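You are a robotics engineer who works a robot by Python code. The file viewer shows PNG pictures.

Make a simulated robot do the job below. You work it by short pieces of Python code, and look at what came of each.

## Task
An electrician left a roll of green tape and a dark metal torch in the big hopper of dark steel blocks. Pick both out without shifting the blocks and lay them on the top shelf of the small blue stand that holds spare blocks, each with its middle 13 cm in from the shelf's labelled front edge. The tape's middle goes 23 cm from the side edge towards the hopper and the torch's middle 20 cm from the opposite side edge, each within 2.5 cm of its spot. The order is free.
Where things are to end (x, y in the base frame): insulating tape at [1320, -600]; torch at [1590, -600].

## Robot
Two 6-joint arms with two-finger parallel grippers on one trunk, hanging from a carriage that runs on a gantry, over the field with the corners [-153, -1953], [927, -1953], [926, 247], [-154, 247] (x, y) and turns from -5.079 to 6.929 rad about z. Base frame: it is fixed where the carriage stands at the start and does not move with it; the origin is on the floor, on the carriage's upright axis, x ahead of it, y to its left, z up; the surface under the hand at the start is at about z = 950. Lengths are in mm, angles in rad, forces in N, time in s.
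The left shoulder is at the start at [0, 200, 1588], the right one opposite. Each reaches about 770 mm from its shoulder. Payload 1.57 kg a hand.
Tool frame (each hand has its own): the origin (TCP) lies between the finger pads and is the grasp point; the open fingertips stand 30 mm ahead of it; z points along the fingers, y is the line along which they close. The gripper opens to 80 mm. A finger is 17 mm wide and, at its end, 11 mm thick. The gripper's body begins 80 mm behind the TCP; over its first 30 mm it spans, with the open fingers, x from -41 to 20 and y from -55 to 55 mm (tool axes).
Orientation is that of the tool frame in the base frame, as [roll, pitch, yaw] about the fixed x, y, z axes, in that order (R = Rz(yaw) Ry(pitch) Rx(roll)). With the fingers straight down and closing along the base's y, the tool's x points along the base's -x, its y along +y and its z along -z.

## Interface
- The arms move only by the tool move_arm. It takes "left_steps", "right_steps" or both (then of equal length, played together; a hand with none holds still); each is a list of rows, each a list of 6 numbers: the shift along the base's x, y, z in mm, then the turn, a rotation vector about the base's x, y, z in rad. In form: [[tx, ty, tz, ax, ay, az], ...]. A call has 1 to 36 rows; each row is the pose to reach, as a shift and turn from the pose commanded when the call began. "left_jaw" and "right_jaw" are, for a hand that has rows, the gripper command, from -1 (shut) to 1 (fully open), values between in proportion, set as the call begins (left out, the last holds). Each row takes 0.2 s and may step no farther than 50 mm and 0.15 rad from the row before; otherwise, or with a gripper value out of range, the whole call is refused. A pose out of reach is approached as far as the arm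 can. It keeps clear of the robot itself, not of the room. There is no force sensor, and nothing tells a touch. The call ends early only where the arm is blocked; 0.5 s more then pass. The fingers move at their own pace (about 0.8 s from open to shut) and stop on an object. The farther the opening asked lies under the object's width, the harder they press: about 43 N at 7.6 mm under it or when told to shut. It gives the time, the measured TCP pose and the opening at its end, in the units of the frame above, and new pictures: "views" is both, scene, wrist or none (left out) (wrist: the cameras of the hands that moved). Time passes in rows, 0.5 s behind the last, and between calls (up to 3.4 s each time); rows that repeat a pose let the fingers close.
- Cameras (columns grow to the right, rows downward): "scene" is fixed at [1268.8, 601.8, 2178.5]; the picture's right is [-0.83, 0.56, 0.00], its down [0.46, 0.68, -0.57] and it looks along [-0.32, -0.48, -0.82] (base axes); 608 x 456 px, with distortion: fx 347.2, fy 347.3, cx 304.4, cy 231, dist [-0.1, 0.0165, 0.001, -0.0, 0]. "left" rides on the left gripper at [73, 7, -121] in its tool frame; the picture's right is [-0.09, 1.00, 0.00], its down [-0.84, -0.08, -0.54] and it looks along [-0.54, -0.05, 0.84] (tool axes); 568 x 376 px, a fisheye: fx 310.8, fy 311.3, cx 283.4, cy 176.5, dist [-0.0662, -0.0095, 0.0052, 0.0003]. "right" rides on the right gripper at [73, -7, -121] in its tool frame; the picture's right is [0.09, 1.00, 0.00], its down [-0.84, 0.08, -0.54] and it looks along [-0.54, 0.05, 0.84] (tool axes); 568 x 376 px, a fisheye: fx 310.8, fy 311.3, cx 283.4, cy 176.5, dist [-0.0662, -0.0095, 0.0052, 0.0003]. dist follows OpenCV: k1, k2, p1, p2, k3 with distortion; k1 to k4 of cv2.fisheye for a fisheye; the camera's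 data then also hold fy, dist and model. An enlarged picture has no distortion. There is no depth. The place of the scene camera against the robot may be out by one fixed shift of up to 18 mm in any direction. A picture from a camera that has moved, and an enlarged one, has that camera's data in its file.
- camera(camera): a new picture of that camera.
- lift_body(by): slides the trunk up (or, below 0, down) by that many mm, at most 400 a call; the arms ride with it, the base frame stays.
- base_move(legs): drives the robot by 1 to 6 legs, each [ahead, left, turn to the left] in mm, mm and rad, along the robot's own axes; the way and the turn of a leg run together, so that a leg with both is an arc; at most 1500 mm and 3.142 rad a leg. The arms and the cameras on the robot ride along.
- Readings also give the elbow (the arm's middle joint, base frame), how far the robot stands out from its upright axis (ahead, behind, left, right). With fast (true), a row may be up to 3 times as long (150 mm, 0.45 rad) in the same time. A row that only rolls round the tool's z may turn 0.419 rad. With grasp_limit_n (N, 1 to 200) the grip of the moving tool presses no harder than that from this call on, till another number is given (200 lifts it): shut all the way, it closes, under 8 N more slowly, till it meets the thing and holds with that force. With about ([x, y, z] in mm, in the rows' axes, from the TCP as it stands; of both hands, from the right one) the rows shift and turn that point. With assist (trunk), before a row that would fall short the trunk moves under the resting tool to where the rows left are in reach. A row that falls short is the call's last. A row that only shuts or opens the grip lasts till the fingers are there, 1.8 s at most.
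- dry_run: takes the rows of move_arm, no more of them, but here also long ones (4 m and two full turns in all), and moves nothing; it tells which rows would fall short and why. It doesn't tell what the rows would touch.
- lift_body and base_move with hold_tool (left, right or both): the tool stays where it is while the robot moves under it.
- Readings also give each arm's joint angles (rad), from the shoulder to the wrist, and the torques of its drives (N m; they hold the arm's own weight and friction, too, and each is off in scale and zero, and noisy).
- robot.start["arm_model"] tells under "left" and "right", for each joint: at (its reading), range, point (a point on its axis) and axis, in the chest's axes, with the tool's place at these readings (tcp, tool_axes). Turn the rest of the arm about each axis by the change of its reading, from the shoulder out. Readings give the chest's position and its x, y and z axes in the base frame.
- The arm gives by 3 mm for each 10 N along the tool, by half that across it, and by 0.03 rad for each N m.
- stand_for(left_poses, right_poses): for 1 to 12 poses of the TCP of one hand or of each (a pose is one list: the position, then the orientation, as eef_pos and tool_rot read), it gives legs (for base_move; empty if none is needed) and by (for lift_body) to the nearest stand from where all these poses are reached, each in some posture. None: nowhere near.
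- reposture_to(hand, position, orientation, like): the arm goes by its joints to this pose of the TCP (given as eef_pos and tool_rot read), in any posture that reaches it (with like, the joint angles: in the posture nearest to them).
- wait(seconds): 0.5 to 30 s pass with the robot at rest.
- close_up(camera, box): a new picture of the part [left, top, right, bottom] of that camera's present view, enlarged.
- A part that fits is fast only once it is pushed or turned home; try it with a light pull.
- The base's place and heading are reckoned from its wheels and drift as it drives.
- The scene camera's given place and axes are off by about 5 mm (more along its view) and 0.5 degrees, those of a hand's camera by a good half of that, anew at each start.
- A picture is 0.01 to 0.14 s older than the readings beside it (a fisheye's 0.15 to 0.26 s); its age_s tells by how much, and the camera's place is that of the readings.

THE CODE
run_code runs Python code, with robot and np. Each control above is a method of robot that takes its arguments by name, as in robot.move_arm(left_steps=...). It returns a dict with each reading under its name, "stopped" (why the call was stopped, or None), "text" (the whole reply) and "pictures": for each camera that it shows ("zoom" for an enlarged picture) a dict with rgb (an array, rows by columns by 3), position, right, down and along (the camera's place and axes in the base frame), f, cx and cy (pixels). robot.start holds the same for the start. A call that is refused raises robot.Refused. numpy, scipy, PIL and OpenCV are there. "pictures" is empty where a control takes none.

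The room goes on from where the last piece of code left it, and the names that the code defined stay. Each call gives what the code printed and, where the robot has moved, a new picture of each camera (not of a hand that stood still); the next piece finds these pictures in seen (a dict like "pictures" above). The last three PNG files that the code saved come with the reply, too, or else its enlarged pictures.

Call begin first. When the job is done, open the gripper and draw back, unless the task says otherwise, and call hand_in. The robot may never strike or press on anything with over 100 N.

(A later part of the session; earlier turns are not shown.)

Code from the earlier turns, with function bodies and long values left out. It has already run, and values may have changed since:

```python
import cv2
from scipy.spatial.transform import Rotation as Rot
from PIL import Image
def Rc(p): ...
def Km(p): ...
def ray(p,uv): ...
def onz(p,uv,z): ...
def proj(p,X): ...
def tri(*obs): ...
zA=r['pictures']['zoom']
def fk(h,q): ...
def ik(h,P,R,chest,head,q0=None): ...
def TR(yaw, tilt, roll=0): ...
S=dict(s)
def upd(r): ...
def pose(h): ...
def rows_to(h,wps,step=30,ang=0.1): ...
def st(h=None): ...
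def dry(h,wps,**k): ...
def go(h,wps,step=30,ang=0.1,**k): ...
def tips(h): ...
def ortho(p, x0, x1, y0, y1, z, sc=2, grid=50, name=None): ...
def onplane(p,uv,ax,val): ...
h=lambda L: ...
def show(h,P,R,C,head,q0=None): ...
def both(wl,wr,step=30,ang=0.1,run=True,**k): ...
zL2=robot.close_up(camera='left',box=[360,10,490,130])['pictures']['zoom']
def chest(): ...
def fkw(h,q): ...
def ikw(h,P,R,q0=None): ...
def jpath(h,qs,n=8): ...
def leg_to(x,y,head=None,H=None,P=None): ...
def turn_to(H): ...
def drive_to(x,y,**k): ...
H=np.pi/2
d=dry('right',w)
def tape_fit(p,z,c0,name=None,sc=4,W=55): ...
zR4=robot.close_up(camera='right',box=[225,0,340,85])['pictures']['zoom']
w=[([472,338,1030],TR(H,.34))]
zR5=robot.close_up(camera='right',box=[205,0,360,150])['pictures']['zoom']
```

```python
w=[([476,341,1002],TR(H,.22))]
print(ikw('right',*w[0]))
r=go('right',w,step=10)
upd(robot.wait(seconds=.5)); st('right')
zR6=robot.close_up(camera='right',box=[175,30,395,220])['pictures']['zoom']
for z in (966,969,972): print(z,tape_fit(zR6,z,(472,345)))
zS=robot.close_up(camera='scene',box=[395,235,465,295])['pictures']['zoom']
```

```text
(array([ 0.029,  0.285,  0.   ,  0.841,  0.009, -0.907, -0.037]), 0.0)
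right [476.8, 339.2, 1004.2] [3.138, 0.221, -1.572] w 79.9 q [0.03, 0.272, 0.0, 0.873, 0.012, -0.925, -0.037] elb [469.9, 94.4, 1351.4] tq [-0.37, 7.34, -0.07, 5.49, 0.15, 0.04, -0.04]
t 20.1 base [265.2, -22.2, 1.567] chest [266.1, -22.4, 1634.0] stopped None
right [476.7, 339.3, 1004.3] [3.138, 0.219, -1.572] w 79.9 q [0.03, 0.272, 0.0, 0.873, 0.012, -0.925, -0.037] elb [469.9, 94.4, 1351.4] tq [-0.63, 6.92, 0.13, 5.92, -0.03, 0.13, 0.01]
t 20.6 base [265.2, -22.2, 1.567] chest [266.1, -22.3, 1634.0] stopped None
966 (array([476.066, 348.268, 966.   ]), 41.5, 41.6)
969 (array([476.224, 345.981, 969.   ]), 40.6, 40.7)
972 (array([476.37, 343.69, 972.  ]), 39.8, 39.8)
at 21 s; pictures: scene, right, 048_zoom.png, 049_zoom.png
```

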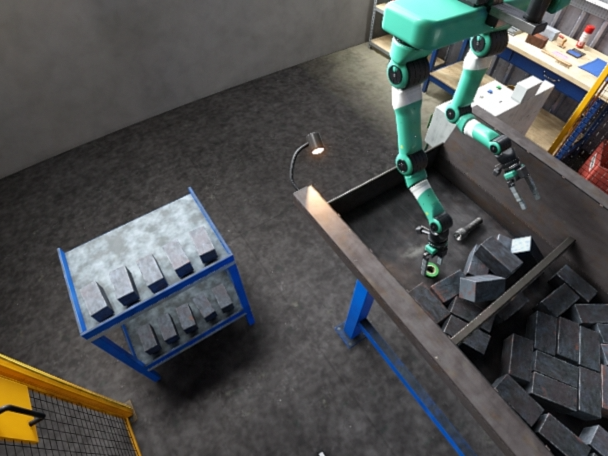

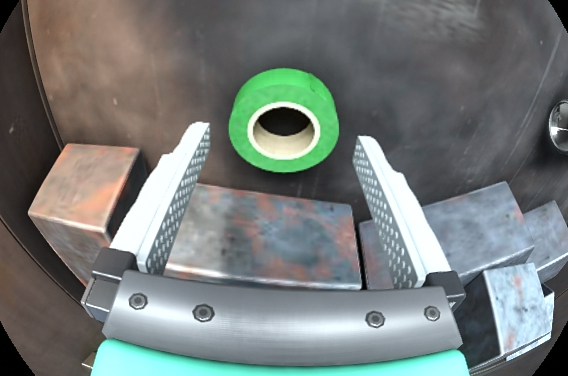

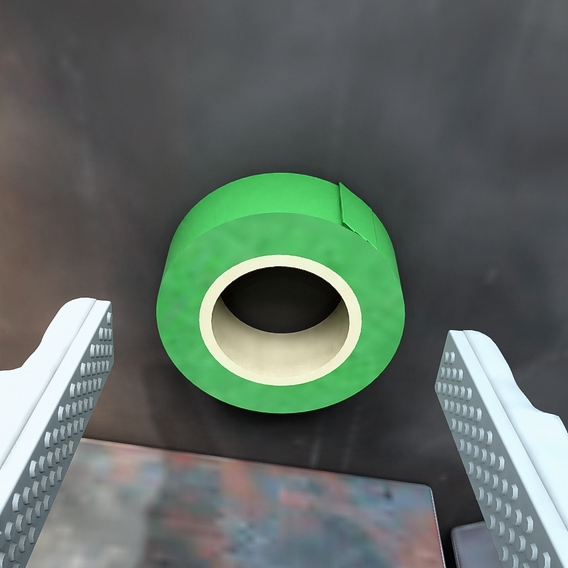

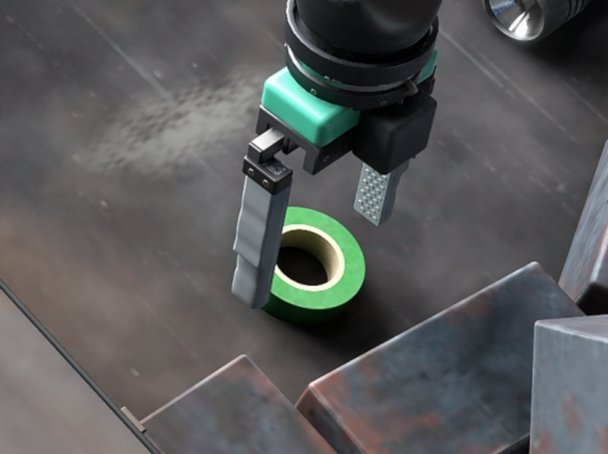

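```python
r=go('right',[([476.3,341,986.5],None)],step=6)
def hold(h,n=5,**k):
    r=upd(robot.move_arm(**{h+'_steps':[[0]*6]*n},**k)); st(h); return r
if not S['stopped']:
    r=hold('right',7,right_jaw=-1,grasp_limit_n=25)
zR7=robot.close_up(camera='right',box=[175,30,395,220])['pictures']['zoom']
for z in (966,969,972): print(z,tape_fit(zR7,z,(472,345)))
zS=robot.close_up(camera='scene',box=[395,235,465,295])['pictures']['zoom']
```

```text
right [477.0, 341.6, 986.0] [3.138, 0.219, -1.572] w 79.9 q [0.03, 0.346, 0.0, 0.663, 0.014, -0.787, -0.038] elb [471.3, 110.6, 1359.0] tq [-0.35, 7.67, -0.06, 5.21, 0.05, 0.22, -0.04]
t 21.6 base [265.2, -22.2, 1.567] chest [266.1, -22.4, 1634.0] stopped None
right [476.9, 341.8, 986.0] [-3.139, 0.217, -1.57] w 60.3 q [0.026, 0.349, 0.0, 0.656, 0.005, -0.787, -0.03] elb [471.1, 110.6, 1360.2] tq [-0.61, 7.43, 0.08, 5.23, 0.03, 0.14, -0.01]
t 23.9 base [265.2, -22.2, 1.567] chest [266.1, -22.3, 1634.0] stopped None
966 (array([475.852, 349.3  , 966.   ]), 41.4, 41.5)
969 (array([476.02 , 346.722, 969.   ]), 40.4, 40.4)
972 (array([476.175, 344.138, 972.   ]), 39.4, 39.5)
at 24 s; pictures: scene, right, 053_zoom.png, 054_zoom.png
```

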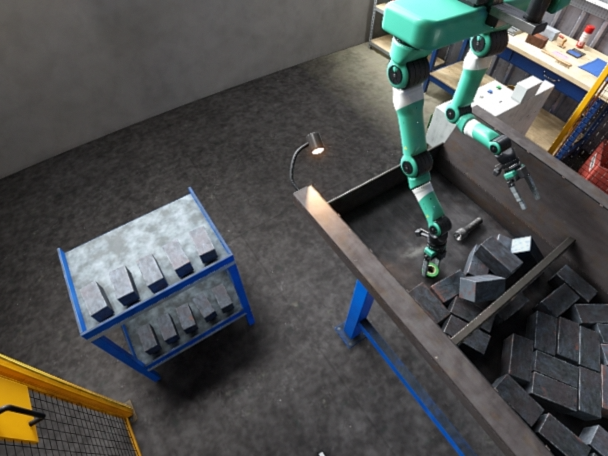

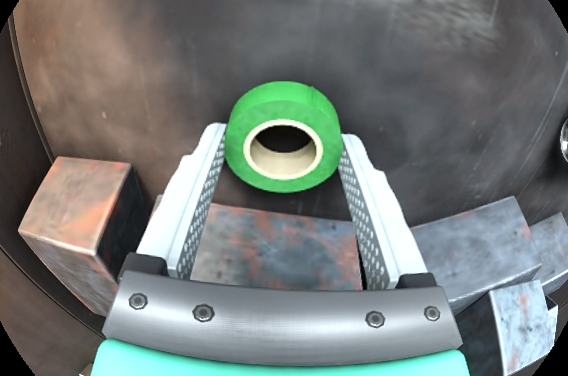

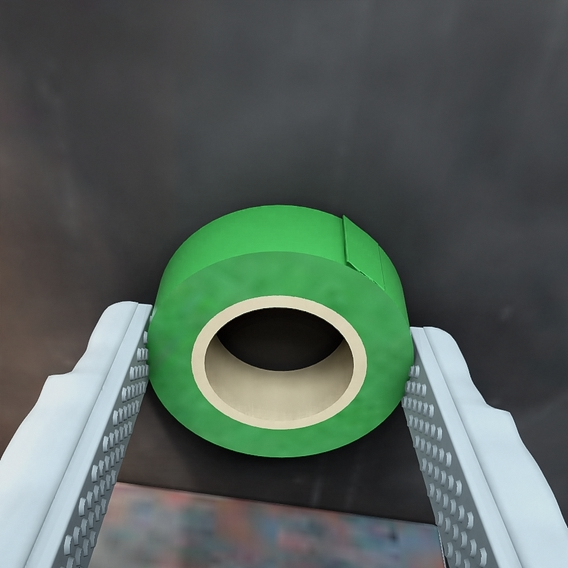

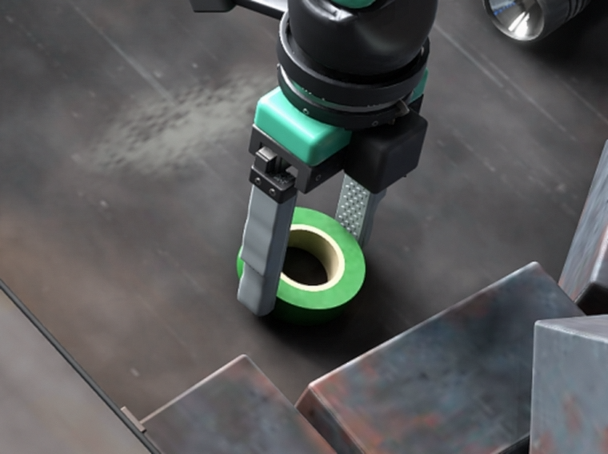

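```python
G_tape=pose('right')
r=go('right',[([476,338,1012],TR(H,.23)),([474,325,1075],TR(H,.55))],step=12,ang=.06)
zR8=robot.close_up(camera='right',box=[175,30,395,220])['pictures']['zoom']
```

```text
right [475.6, 338.2, 1010.2] [-3.141, 0.228, -1.573] w 60.3 q [0.024, 0.239, 0.0, 0.951, 0.007, -0.962, -0.028] elb [469.1, 83.3, 1346.3] tq [-0.14, 6.81, -0.02, 6.64, 0.15, 0.05, -0.04]
t 25.0 base [265.2, -22.2, 1.567] chest [266.1, -22.3, 1634.0] stopped None
at 25 s; pictures: scene, right, 057_zoom.png
```

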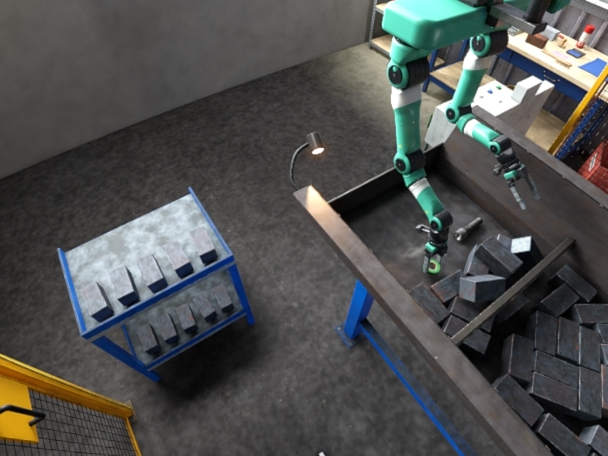

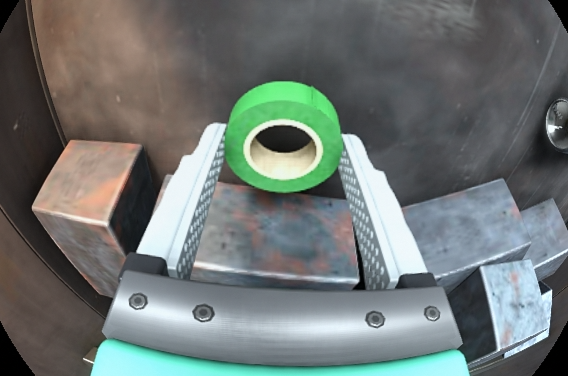

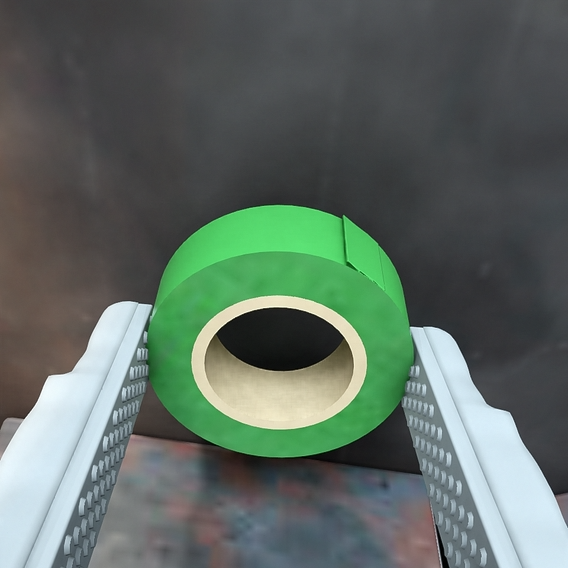

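```python
w=[([474,335,1020],TR(H,.33)),([474,325,1075],TR(H,.6)),([470,345,1175],TR(H,.92))]
d=dry('right',w,step=20,ang=.08)
if 'every row' in d['text']:
    r=go('right',w,step=20,ang=.08)
    qc=[-.1,.4,0,1.65,0,-.85,0]
    w=jpath('right',[qc],10); print([p.round().tolist() for p,_ in w])
    d=dry('right',w,step=45)
    if 'every row' in d['text']: r=go('right',w,step=45)
```

```text
every row is in reach
right [472.1, 344.2, 1176.1] [3.134, 0.923, -1.578] w 60.3 q [0.023, -0.269, 0.0, 1.894, 0.033, -0.703, -0.037] elb [467.1, -70.7, 1333.9] tq [-0.44, 2.7, -0.07, 7.72, 0.1, 0.88, 0.0]
t 27.9 base [265.2, -22.2, 1.567] chest [266.1, -22.3, 1634.0] stopped None
[[467.0, 369.0, 1189.0], [463.0, 393.0, 1203.0], [458.0, 417.0, 1219.0], [452.0, 440.0, 1236.0], [446.0, 462.0, 1254.0], [440.0, 483.0, 1274.0], [433.0, 503.0, 1295.0], [426.0, 522.0, 1317.0], [418.0, 540.0, 1341.0], [410.0, 557.0, 1365.0]]
every row is in reach
right [406.5, 556.7, 1364.8] [3.141, 1.2, -1.47] w 60.3 q [-0.103, 0.4, 0.0, 1.648, 0.0, -0.848, 0.0] elb [454.3, 125.8, 1370.6] tq [-0.69, 9.54, 0.06, 7.64, 0.14, 1.03, -0.01]
t 30.4 base [265.2, -22.2, 1.567] chest [266.1, -22.4, 1634.0] stopped None
at 30 s; pictures: scene, right
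```

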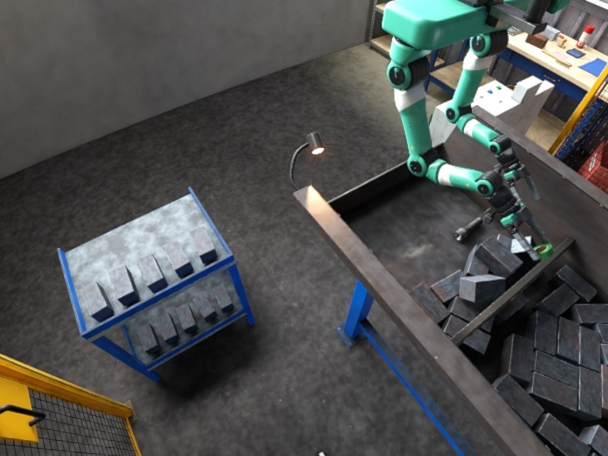

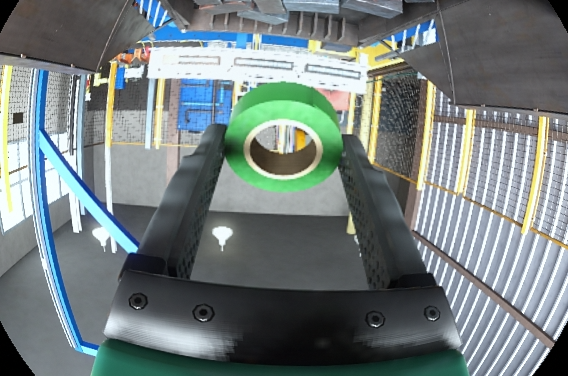

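```python
drive_to(520,160)
if not S['stopped']: turn_to(np.radians(135))
if not S['stopped']: drive_to(605,232)
st()
zD4=robot.close_up(camera='scene',box=[410,200,500,290])['pictures']['zoom']
```

```text
[522.5, 160.5, 1.57] None
[519.9, 159.0, 2.349] None
[607.8, 230.8, 2.353] None
left [194.4, 415.0, 1223.5] [-3.139, 1.05, -0.787] w 79.9 q [-0.136, -0.147, 0.0, 1.888, -0.192, -0.705, 0.218] elb [472.4, 86.3, 1328.9] tq [-0.39, 4.16, -0.45, 4.88, -0.03, 0.88, -0.03]
right [302.5, 745.8, 1364.0] [3.141, 1.201, -0.695] w 60.3 q [-0.103, 0.398, 0.0, 1.649, 0.0, -0.846, 0.0] elb [636.0, 470.5, 1367.2] tq [-0.6, 9.58, 0.08, 7.57, 0.16, 0.96, -0.02]
t 36.3 base [607.8, 230.8, 2.353] chest [607.9, 234.3, 1633.8] stopped None
at 36 s; pictures: scene, right, left, 067_zoom.png
```

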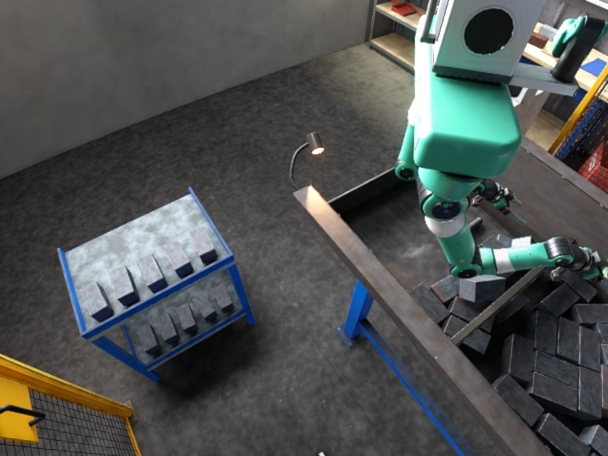

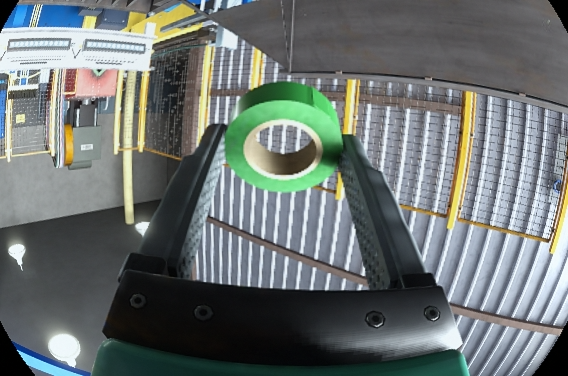

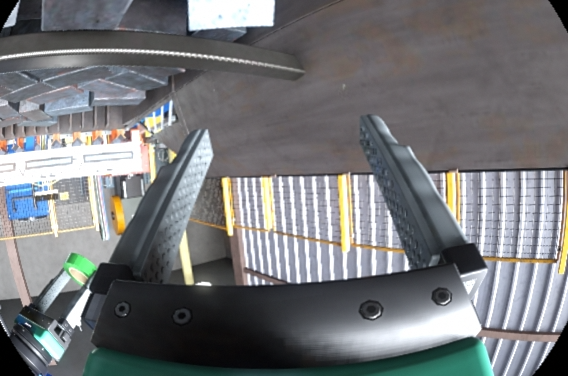

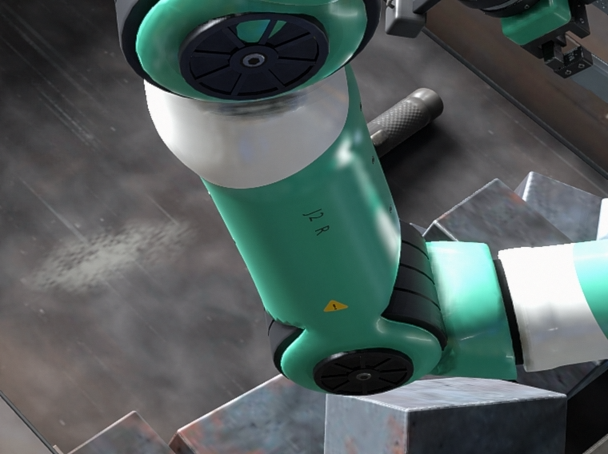

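```python
w=[([150,290,1190],TR(np.radians(155),1.0)),([165,288,1120],TR(np.radians(165),.8)),([185,292,1055],TR(np.pi,.62))]
q=None
for P,R in w:
    q,e=ikw('left',P,R,q); print(q,e,fkw('left',q)[2][3:6].round().tolist())
d=dry('left',w,step=20,ang=.08)
if 'every row' in d['text']: r=go('left',w,step=20,ang=.08)
```

```text
[ 0.111 -0.277  0.     1.897 -0.333 -0.661  0.399] 0.0 [[506.0, 62.0, 1333.0], [446.0, 110.0, 1304.0], [322.0, 210.0, 1312.0]]
[-0.021 -0.178  0.     1.665 -0.527 -0.838  0.773] 0.0 [[481.0, 79.0, 1330.0], [431.0, 131.0, 1290.0], [321.0, 246.0, 1277.0]]
[-0.123 -0.012  0.     1.306 -0.591 -0.96   1.172] 5.0 [[448.0, 117.0, 1331.0], [409.0, 167.0, 1278.0], [315.0, 289.0, 1234.0]]
left hand would fall short: row 15 (row 15: joint 5 at its end (1 is at the shoulder); short by 15.0 mm and 0.07 rad; another posture of the arm reaches the last pose; with assist the robot looks for a place from which the rows are in reach)
at 36 s; pictures: scene
```

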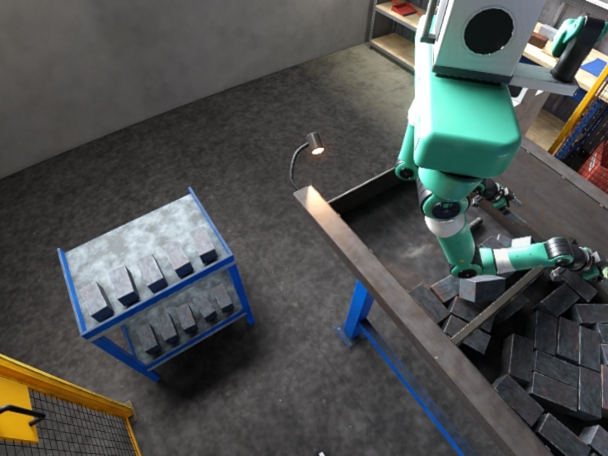

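```python
w=[([150,290,1190],TR(np.radians(155),1.0)),([165,288,1120],TR(np.radians(165),.8)),([195,290,1045],TR(np.radians(172),.6))]
print(ikw('left',*w[-1]))
d=dry('left',w,step=20,ang=.08)
if 'every row' in d['text']:
    r=go('left',w,step=20,ang=.08)
    upd(robot.wait(seconds=1)); L6=robot.camera(camera='left')['pictures']['left']
    ortho(L6,40,300,200,420,966,sc=3,grid=20,name='a.png')
```

```text
(array([-0.099, -0.062,  0.   ,  1.346, -0.518, -0.888,  0.999]), 0.0)
every row is in reach
left [195.3, 288.0, 1044.3] [3.139, 0.603, -0.143] w 79.9 q [-0.089, -0.068, 0.0, 1.346, -0.524, -0.881, 0.997] elb [458.3, 104.4, 1328.7] tq [-0.31, 4.59, -0.51, 4.14, -0.25, 0.35, -0.03]
t 39.9 base [608.0, 231.1, 2.353] chest [608.1, 234.6, 1633.8] stopped None
at 41 s; pictures: scene, left, a.png
```

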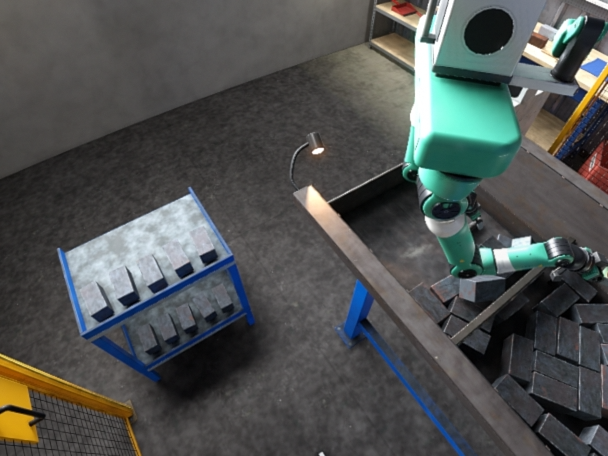

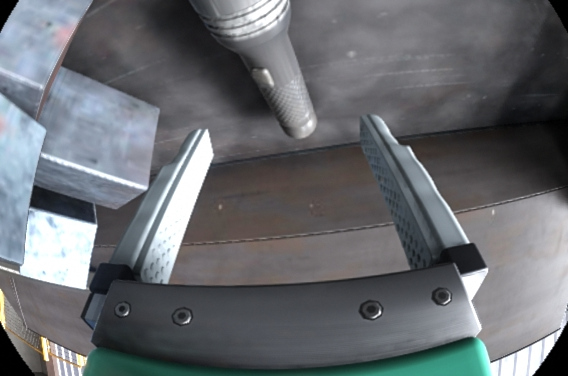

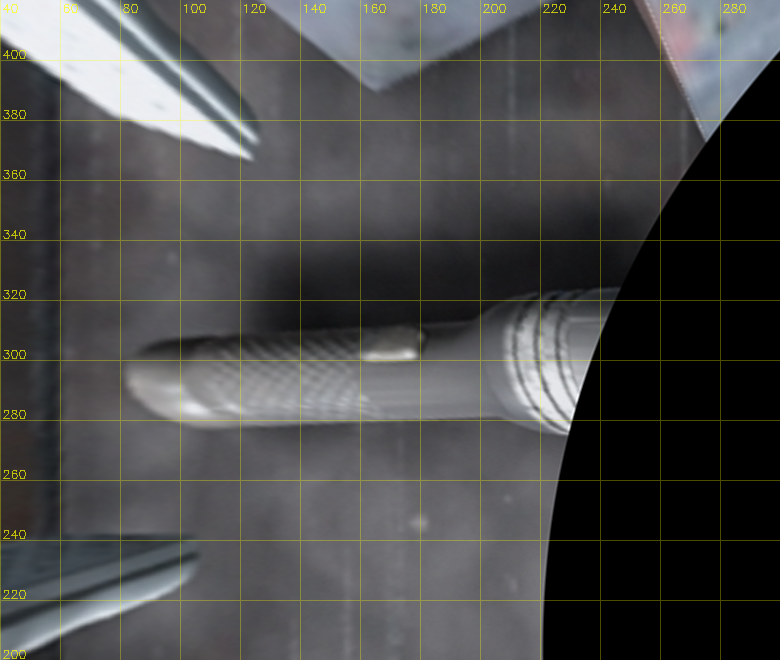

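```python
Yt=np.pi+0.05
w=[([185,295,1020],TR(Yt,.5))]
print(ikw('left',*w[-1]), ikw('left',[171,295.5,984.5],TR(Yt,.42)))
d=dry('left',w,step=12,ang=.06)
if 'every row' in d['text']:
    r=go('left',w,step=12,ang=.06)
    upd(robot.wait(seconds=1)); L7=robot.camera(camera='left')['pictures']['left']
    zL7=robot.close_up(camera='left',box=[185,0,385,190])['pictures']['zoom']
    ortho(zL7,60,280,240,360,965,sc=4,grid=20,name='a.png'); Image.fromarray(zL7['rgb']).save('b.png')
```

```text
(array([-0.083,  0.102,  0.   ,  1.088, -0.495, -0.933,  1.169]), 0.0) (array([-0.002,  0.283,  0.   ,  0.676, -0.475, -0.727,  1.162]), 0.0)
every row is in reach
left [184.3, 297.1, 1022.0] [-3.141, 0.503, 0.056] w 79.9 q [-0.084, 0.105, 0.0, 1.089, -0.501, -0.939, 1.182] elb [424.0, 143.2, 1335.3] tq [-0.73, 6.83, -0.46, 3.54, -0.22, 0.09, 0.05]
t 42.2 base [608.0, 231.1, 2.353] chest [608.1, 234.6, 1633.8] stopped None
at 43 s; pictures: scene, left, a.png, b.png
```

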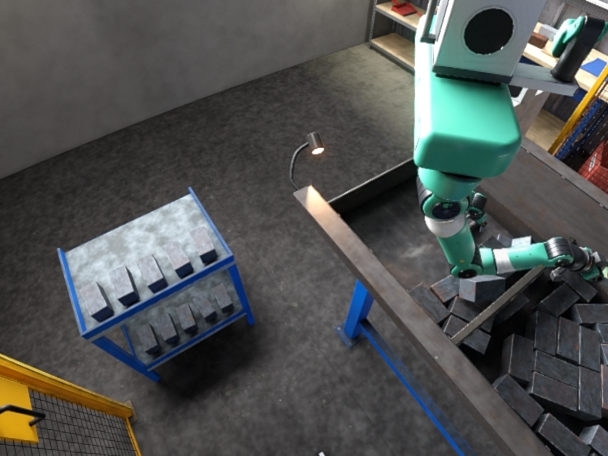

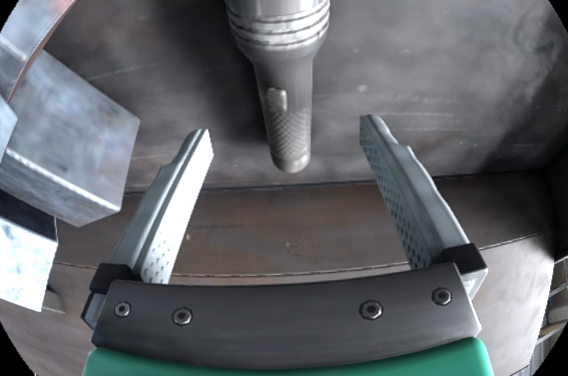

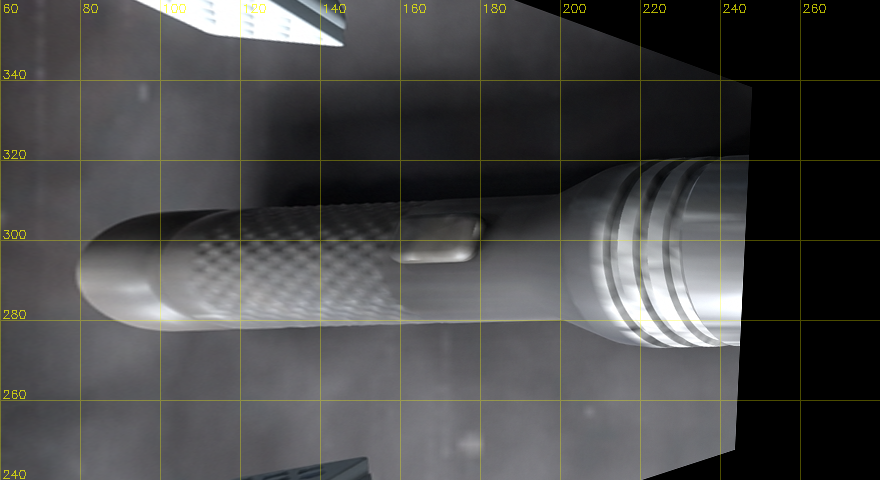

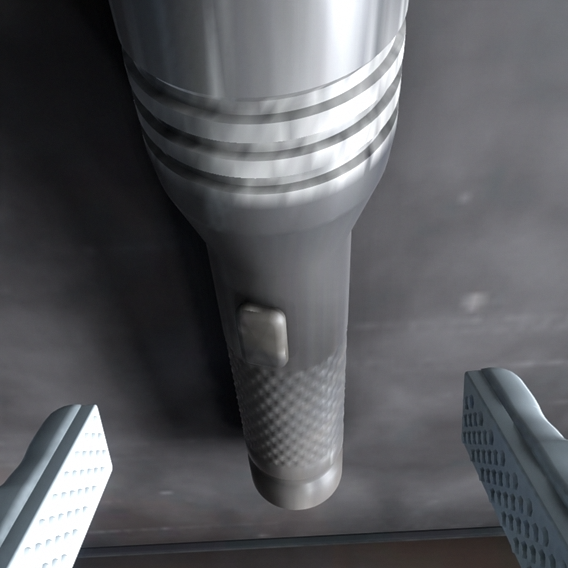

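```python
Yt=np.pi+0.037
w=[([173,294.6,1003],TR(Yt,.43)),([171,294.6,985.5],TR(Yt,.42))]
d=dry('left',w,step=7,ang=.04)
if 'every row' in d['text']:
    r=go('left',w,step=7,ang=.04)
    upd(robot.wait(seconds=.6)); st('left')
    zL8=robot.close_up(camera='left',box=[170,0,400,220])['pictures']['zoom']
    ortho(zL8,60,280,240,360,966,sc=4,grid=20,name='a.png'); Image.fromarray(zL8['rgb']).save('b.png')
```

```text
every row is in reach
left [169.5, 295.3, 986.0] [3.141, 0.419, 0.037] w 79.9 q [0.012, 0.271, 0.0, 0.696, -0.463, -0.728, 1.131] elb [385.5, 177.6, 1351.9] tq [-0.26, 7.98, -0.39, 2.98, -0.14, 0.13, 0.02]
t 45.1 base [608.0, 231.1, 2.353] chest [608.2, 234.6, 1633.8] stopped None
left [169.5, 295.4, 986.1] [3.14, 0.415, 0.036] w 79.9 q [0.012, 0.272, 0.0, 0.696, -0.459, -0.731, 1.127] elb [385.0, 175.4, 1351.9] tq [-0.57, 7.76, -0.5, 3.28, -0.19, 0.15, 0.01]
t 45.7 base [608.0, 231.1, 2.353] chest [608.1, 234.6, 1633.8] stopped None
at 46 s; pictures: scene, left, a.png, b.png
```

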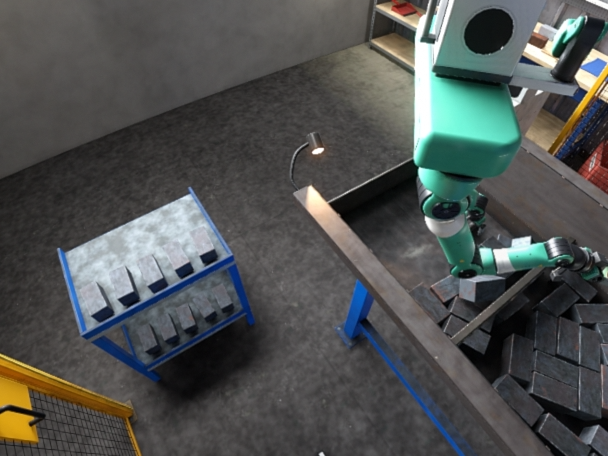

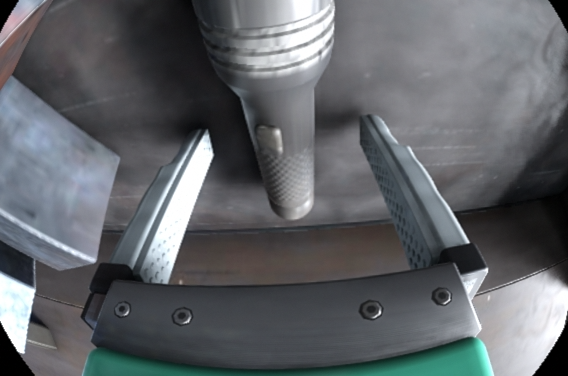

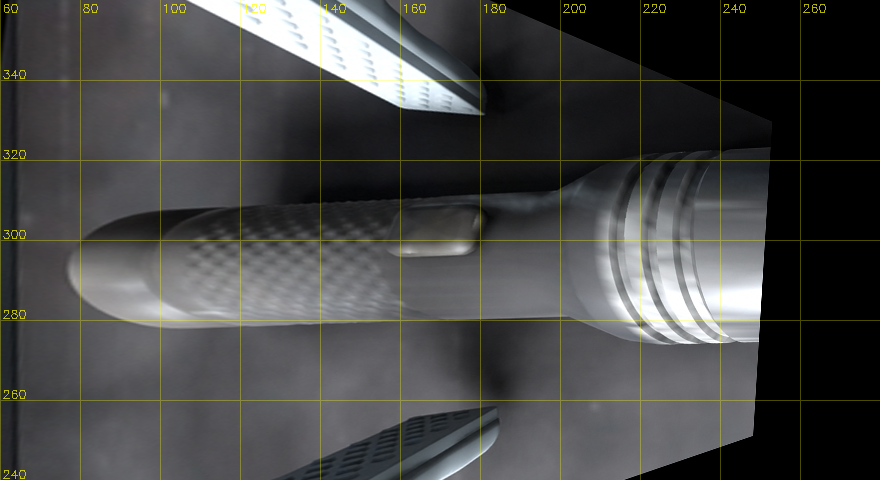

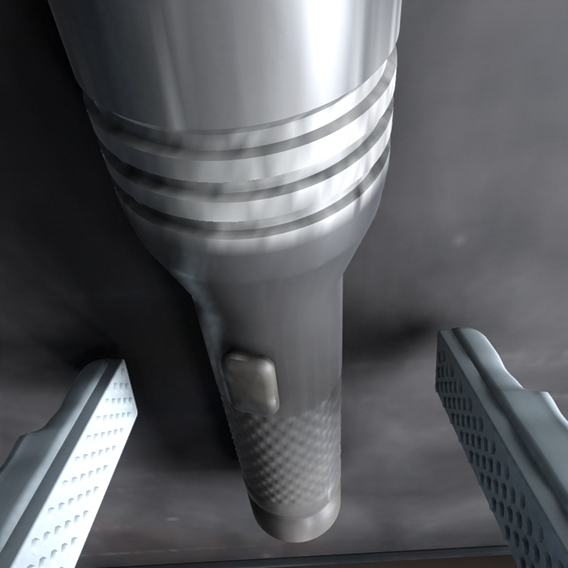

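```python
r=upd(robot.move_arm(left_steps=[[2,0,-.5,0,0,0],[4,0,-1,0,0,0]])); st('left')
r=hold('left',9,left_jaw=-1,grasp_limit_n=40)
G_torch=pose('left')
zL9=robot.close_up(camera='left',box=[170,0,400,220])['pictures']['zoom']
```

```text
left [174.5, 295.4, 984.2] [3.14, 0.417, 0.036] w 79.9 q [0.003, 0.258, 0.0, 0.721, -0.457, -0.744, 1.131] elb [394.5, 173.7, 1348.6] tq [-0.75, 7.19, -0.41, 3.49, -0.15, 0.09, -0.04]
t 46.4 base [608.0, 231.1, 2.353] chest [608.2, 234.6, 1633.8] stopped None
left [174.4, 293.8, 984.1] [3.14, 0.417, 0.036] w 29.1 q [0.003, 0.262, 0.0, 0.712, -0.461, -0.737, 1.136] elb [384.8, 173.7, 1349.6] tq [-0.61, 8.34, -0.45, 3.64, -0.28, 0.25, 0.02]
t 48.9 base [608.0, 231.1, 2.353] chest [608.2, 234.6, 1633.8] stopped None
at 49 s; pictures: scene, left, 089_zoom.png
```

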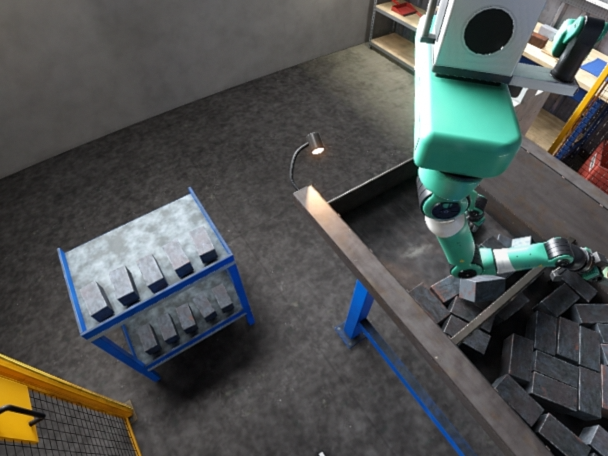

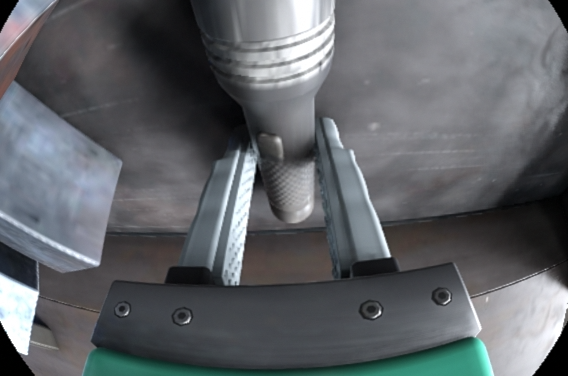

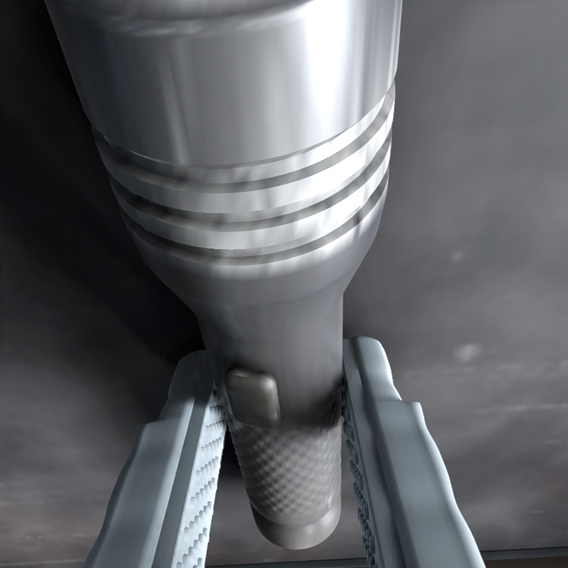

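```python
w=[([174,293,1009],TR(Yt,.44))]
r=go('left',w,step=7,ang=.04)
upd(robot.wait(seconds=1))
zL10=robot.close_up(camera='left',box=[170,0,400,220])['pictures']['zoom']
```

```text
left [174.1, 293.6, 1009.1] [-3.141, 0.435, 0.038] w 29.1 q [0.0, 0.162, 0.0, 0.983, -0.414, -0.885, 1.054] elb [406.9, 153.6, 1337.4] tq [-0.86, 7.16, -0.55, 4.33, -0.23, 0.19, -0.02]
t 50.3 base [608.0, 231.1, 2.353] chest [608.2, 234.6, 1633.8] stopped None
at 51 s; pictures: scene, left, 093_zoom.png
```

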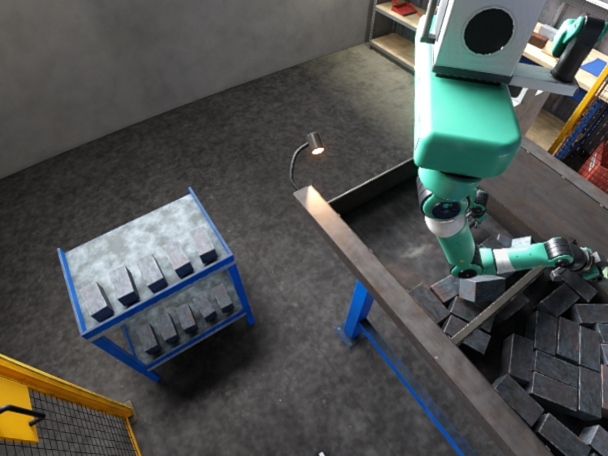

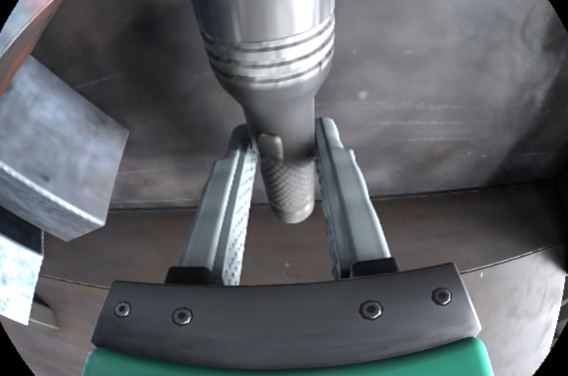

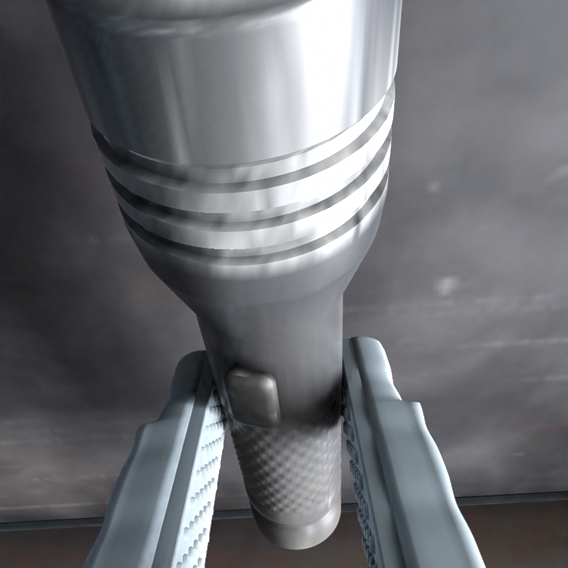

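```python
w=[([180,282,1045],TR(np.radians(175),.6)),([165,275,1120],TR(np.radians(165),.8)),([160,280,1215],TR(np.radians(155),1.02))]
d=dry('left',w,step=18,ang=.06)
if 'every row' in d['text']:
    r=go('left',w,step=18,ang=.06)
    w=jpath('left',[qc],12); print([p.round().tolist() for p,_ in w])
    d=dry('left',w,step=45)
    if 'every row' in d['text']: r=go('left',w,step=45)
```

```text
every row is in reach
left [159.2, 279.9, 1215.9] [3.14, 1.025, -0.434] w 29.1 q [0.129, -0.34, 0.0, 2.033, -0.307, -0.705, 0.36] elb [522.3, 51.4, 1336.4] tq [-0.26, 2.43, -0.5, 5.77, -0.24, 1.23, -0.01]
t 54.7 base [608.0, 231.1, 2.353] chest [608.2, 234.6, 1633.8] stopped None
[[149.0, 298.0, 1221.0], [139.0, 319.0, 1228.0], [130.0, 341.0, 1236.0], [122.0, 364.0, 1246.0], [115.0, 387.0, 1256.0], [109.0, 410.0, 1268.0], [104.0, 433.0, 1281.0], [101.0, 456.0, 1296.0], [99.0, 479.0, 1311.0], [98.0, 502.0, 1328.0], [98.0, 524.0, 1346.0], [99.0, 546.0, 1365.0]]
every row is in reach
left [101.8, 546.3, 1363.8] [3.141, 1.197, -0.89] w 29.1 q [-0.096, 0.393, 0.0, 1.66, -0.002, -0.855, 0.0] elb [375.2, 207.3, 1364.4] tq [-0.22, 12.2, -0.28, 5.69, 0.1, 1.38, -0.01]
t 57.7 base [608.0, 231.1, 2.353] chest [608.2, 234.5, 1633.8] stopped None
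at 58 s; pictures: scene, left
```

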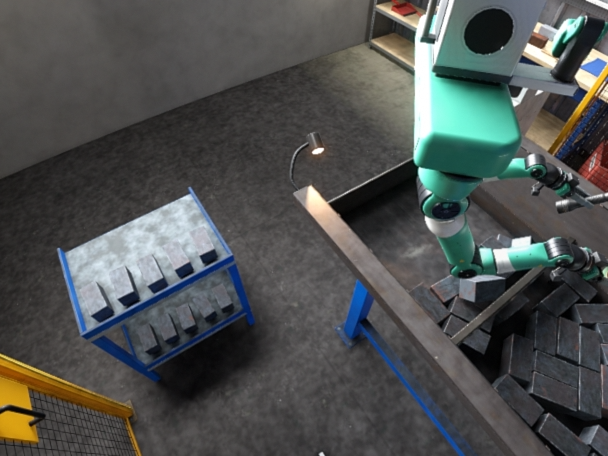

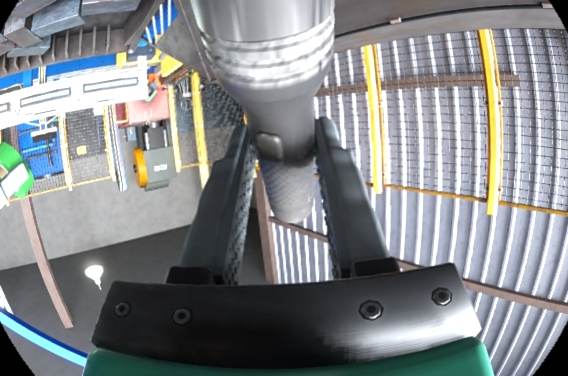

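```python
turn_to(np.radians(112))
if not S['stopped']: drive_to(470,120)
if not S['stopped']: turn_to(np.radians(90))
if not S['stopped']: drive_to(290,0)
st()
```

```text
[609.9, 234.5, 1.952] None
[472.1, 125.5, 1.952] None
[471.8, 125.9, 1.573] None
[288.2, -0.5, 1.57] None
left [141.5, 576.0, 1364.8] [-3.14, 1.197, -1.662] w 29.1 q [-0.096, 0.393, 0.0, 1.66, -0.002, -0.855, 0.002] elb [97.1, 146.2, 1367.6] tq [-0.51, 12.17, -0.4, 5.58, 0.08, 1.34, -0.03]
right [426.0, 577.1, 1363.3] [3.139, 1.201, -1.467] w 60.3 q [-0.103, 0.398, 0.0, 1.649, 0.002, -0.846, -0.002] elb [471.0, 146.9, 1367.3] tq [-0.59, 9.49, -0.04, 7.68, 0.0, 0.96, 0.01]
t 64.2 base [288.2, -0.5, 1.57] chest [286.6, -2.9, 1632.5] stopped None
at 64 s; pictures: scene, right, left
```

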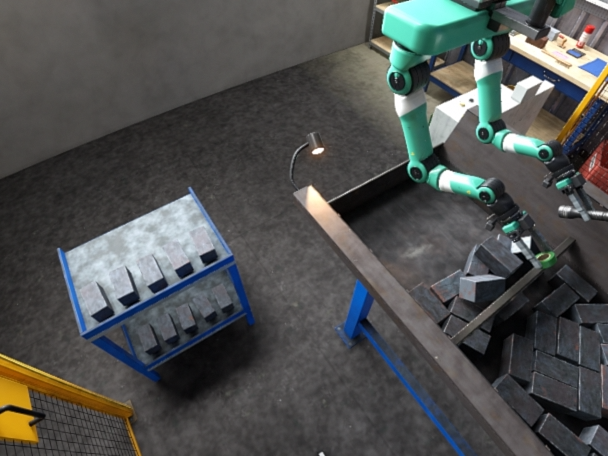

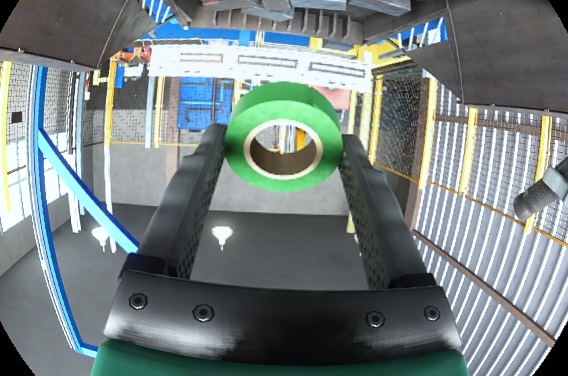

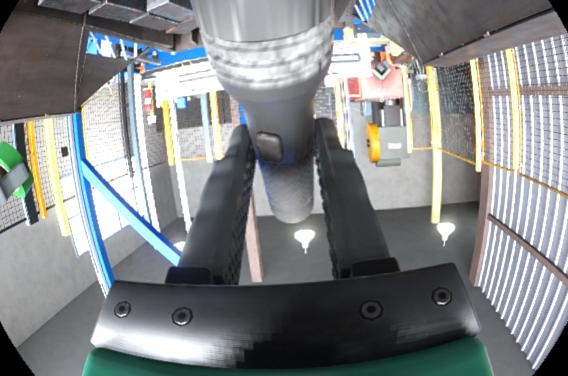

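```python
if not S['stopped'] and abs(S['robot x, y, heading'][0]-290)<20 and abs(S['robot x, y, heading'][2]-np.pi/2)<.05:
    drive_to(290,-950)
st()
zD5=robot.close_up(camera='scene',box=[380,180,540,320])['pictures']['zoom']
Image.fromarray(np.hstack([zA['rgb'],zD5['rgb']])).save('a.png')
```

```text
[294.7, -959.1, 1.575] None
left [144.0, -381.9, 1363.4] [-3.14, 1.197, -1.661] w 29.1 q [-0.094, 0.393, 0.0, 1.66, -0.002, -0.855, 0.002] elb [107.7, -816.6, 1366.5] tq [-0.47, 12.47, -0.25, 5.34, 0.05, 1.28, -0.01]
right [430.0, -379.2, 1363.7] [3.139, 1.202, -1.464] w 60.3 q [-0.103, 0.398, 0.0, 1.649, 0.002, -0.846, 0.0] elb [476.3, -809.8, 1366.5] tq [-0.5, 9.72, 0.18, 7.38, 0.09, 0.86, -0.02]
t 69.3 base [294.7, -959.1, 1.575] chest [292.0, -959.2, 1634.4] stopped None
at 69 s; pictures: scene, right, left, a.png
```

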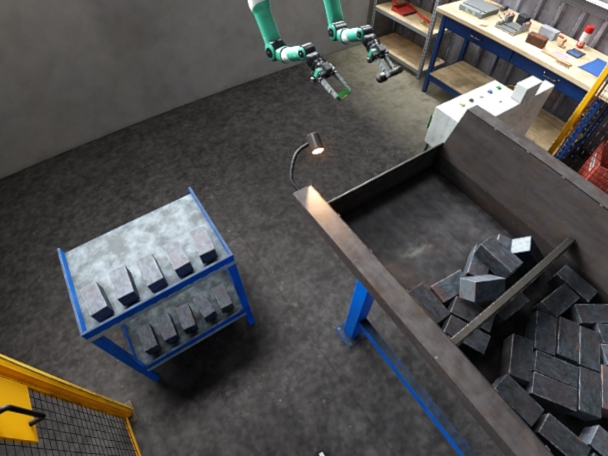

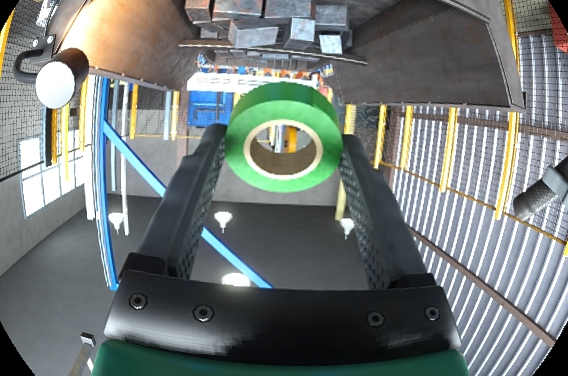

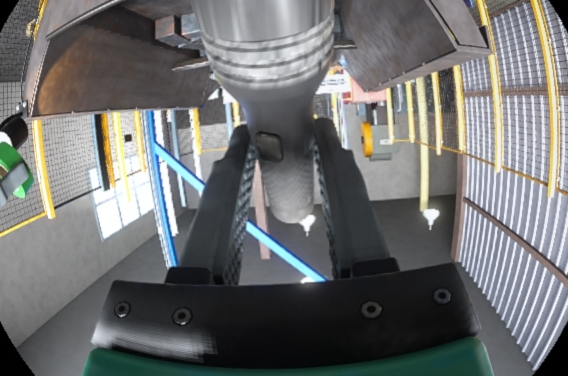

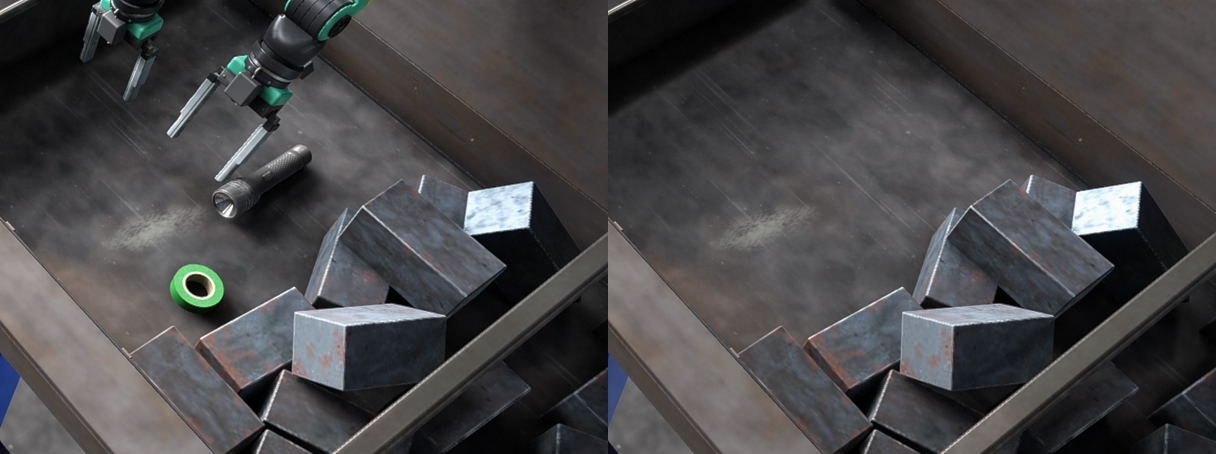

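```python
drive_to(295,-1120)
if not S['stopped']: turn_to(np.radians(35))
if not S['stopped']:
    w=jpath('right',[[0,.1,0,1.4,0,-.9,0]],12); print([p.round().tolist() for p,_ in w])
    d=dry('right',w,step=45)
    if 'every row' in d['text']: r=go('right',w,step=45)
    drive_to(450,-1100)
st()
```

```text
[290.8, -1121.2, 1.577] None
[290.3, -1119.0, 0.61] None
[[845.0, -912.0, 1340.0], [841.0, -922.0, 1316.0], [837.0, -932.0, 1293.0], [831.0, -942.0, 1269.0], [825.0, -953.0, 1246.0], [818.0, -965.0, 1224.0], [809.0, -977.0, 1202.0], [800.0, -989.0, 1180.0], [790.0, -1002.0, 1159.0], [779.0, -1015.0, 1139.0], [767.0, -1029.0, 1119.0], [754.0, -1042.0, 1101.0]]
every row is in reach
right [752.6, -1046.1, 1098.8] [-3.141, 0.599, -2.536] w 60.3 q [0.01, 0.093, 0.0, 1.408, 0.002, -0.902, -0.005] elb [457.3, -1250.4, 1335.9] tq [-0.83, 6.72, -0.07, 7.15, -0.07, 0.48, 0.01]
t 76.6 base [290.3, -1119.0, 0.61] chest [292.7, -1120.8, 1634.2] stopped None
[453.8, -1098.8, 0.611] None
left [842.9, -648.4, 1363.3] [-3.141, 1.196, -2.626] w 29.1 q [-0.094, 0.393, 0.0, 1.66, -0.002, -0.855, 0.002] elb [468.0, -863.4, 1368.3] tq [-0.6, 12.34, -0.46, 5.58, 0.01, 1.33, 0.03]
right [914.5, -1023.7, 1098.5] [-3.141, 0.599, -2.536] w 60.3 q [0.01, 0.093, 0.0, 1.405, 0.002, -0.901, -0.005] elb [619.7, -1227.6, 1336.6] tq [-0.62, 6.71, 0.14, 7.35, 0.1, 0.43, -0.01]
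t 78.2 base [453.8, -1098.8, 0.611] chest [454.6, -1098.3, 1636.0] stopped None
at 78 s; pictures: scene, right, left
```

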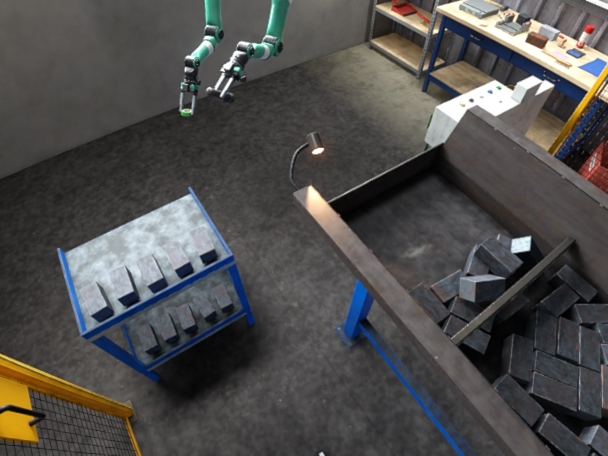

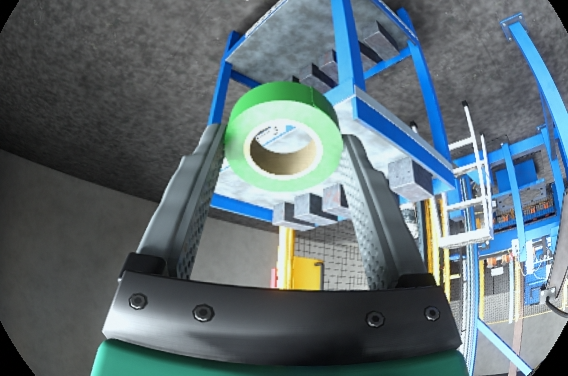

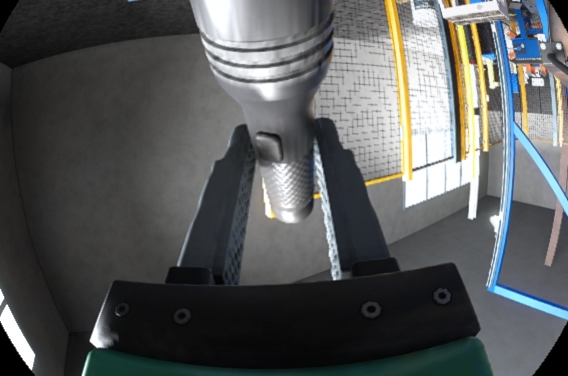

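```python
upd(robot.wait(seconds=.6))
Ra=robot.camera(camera='right')['pictures']['right']
za=robot.close_up(camera='right',box=[190,40,470,260])['pictures']['zoom']
drive_to(860,-1000)
upd(robot.wait(seconds=.6)); st('right')
Rb=robot.camera(camera='right')['pictures']['right']
zB2=robot.close_up(camera='scene',box=[50,175,250,350])['pictures']['zoom']
Image.fromarray(za['rgb']).resize((1136,1136),Image.LANCZOS).save('a.png')
Image.fromarray(Rb['rgb']).resize((1136,752),Image.LANCZOS).save('b.png')
Image.fromarray(zB2['rgb']).resize((1216,908),Image.LANCZOS).save('c.png')
```

```text
[859.8, -1005.0, 0.614] None
right [1319.1, -927.2, 1099.1] [-3.141, 0.599, -2.533] w 60.3 q [0.01, 0.094, 0.0, 1.405, 0.002, -0.901, -0.005] elb [1026.1, -1133.7, 1338.3] tq [-0.52, 6.35, 0.02, 7.2, 0.07, 0.53, -0.04]
t 81.8 base [859.6, -1005.1, 0.614] chest [857.6, -1003.4, 1634.2] stopped None
at 82 s; pictures: scene, right, left, a.png, b.png, c.png
```

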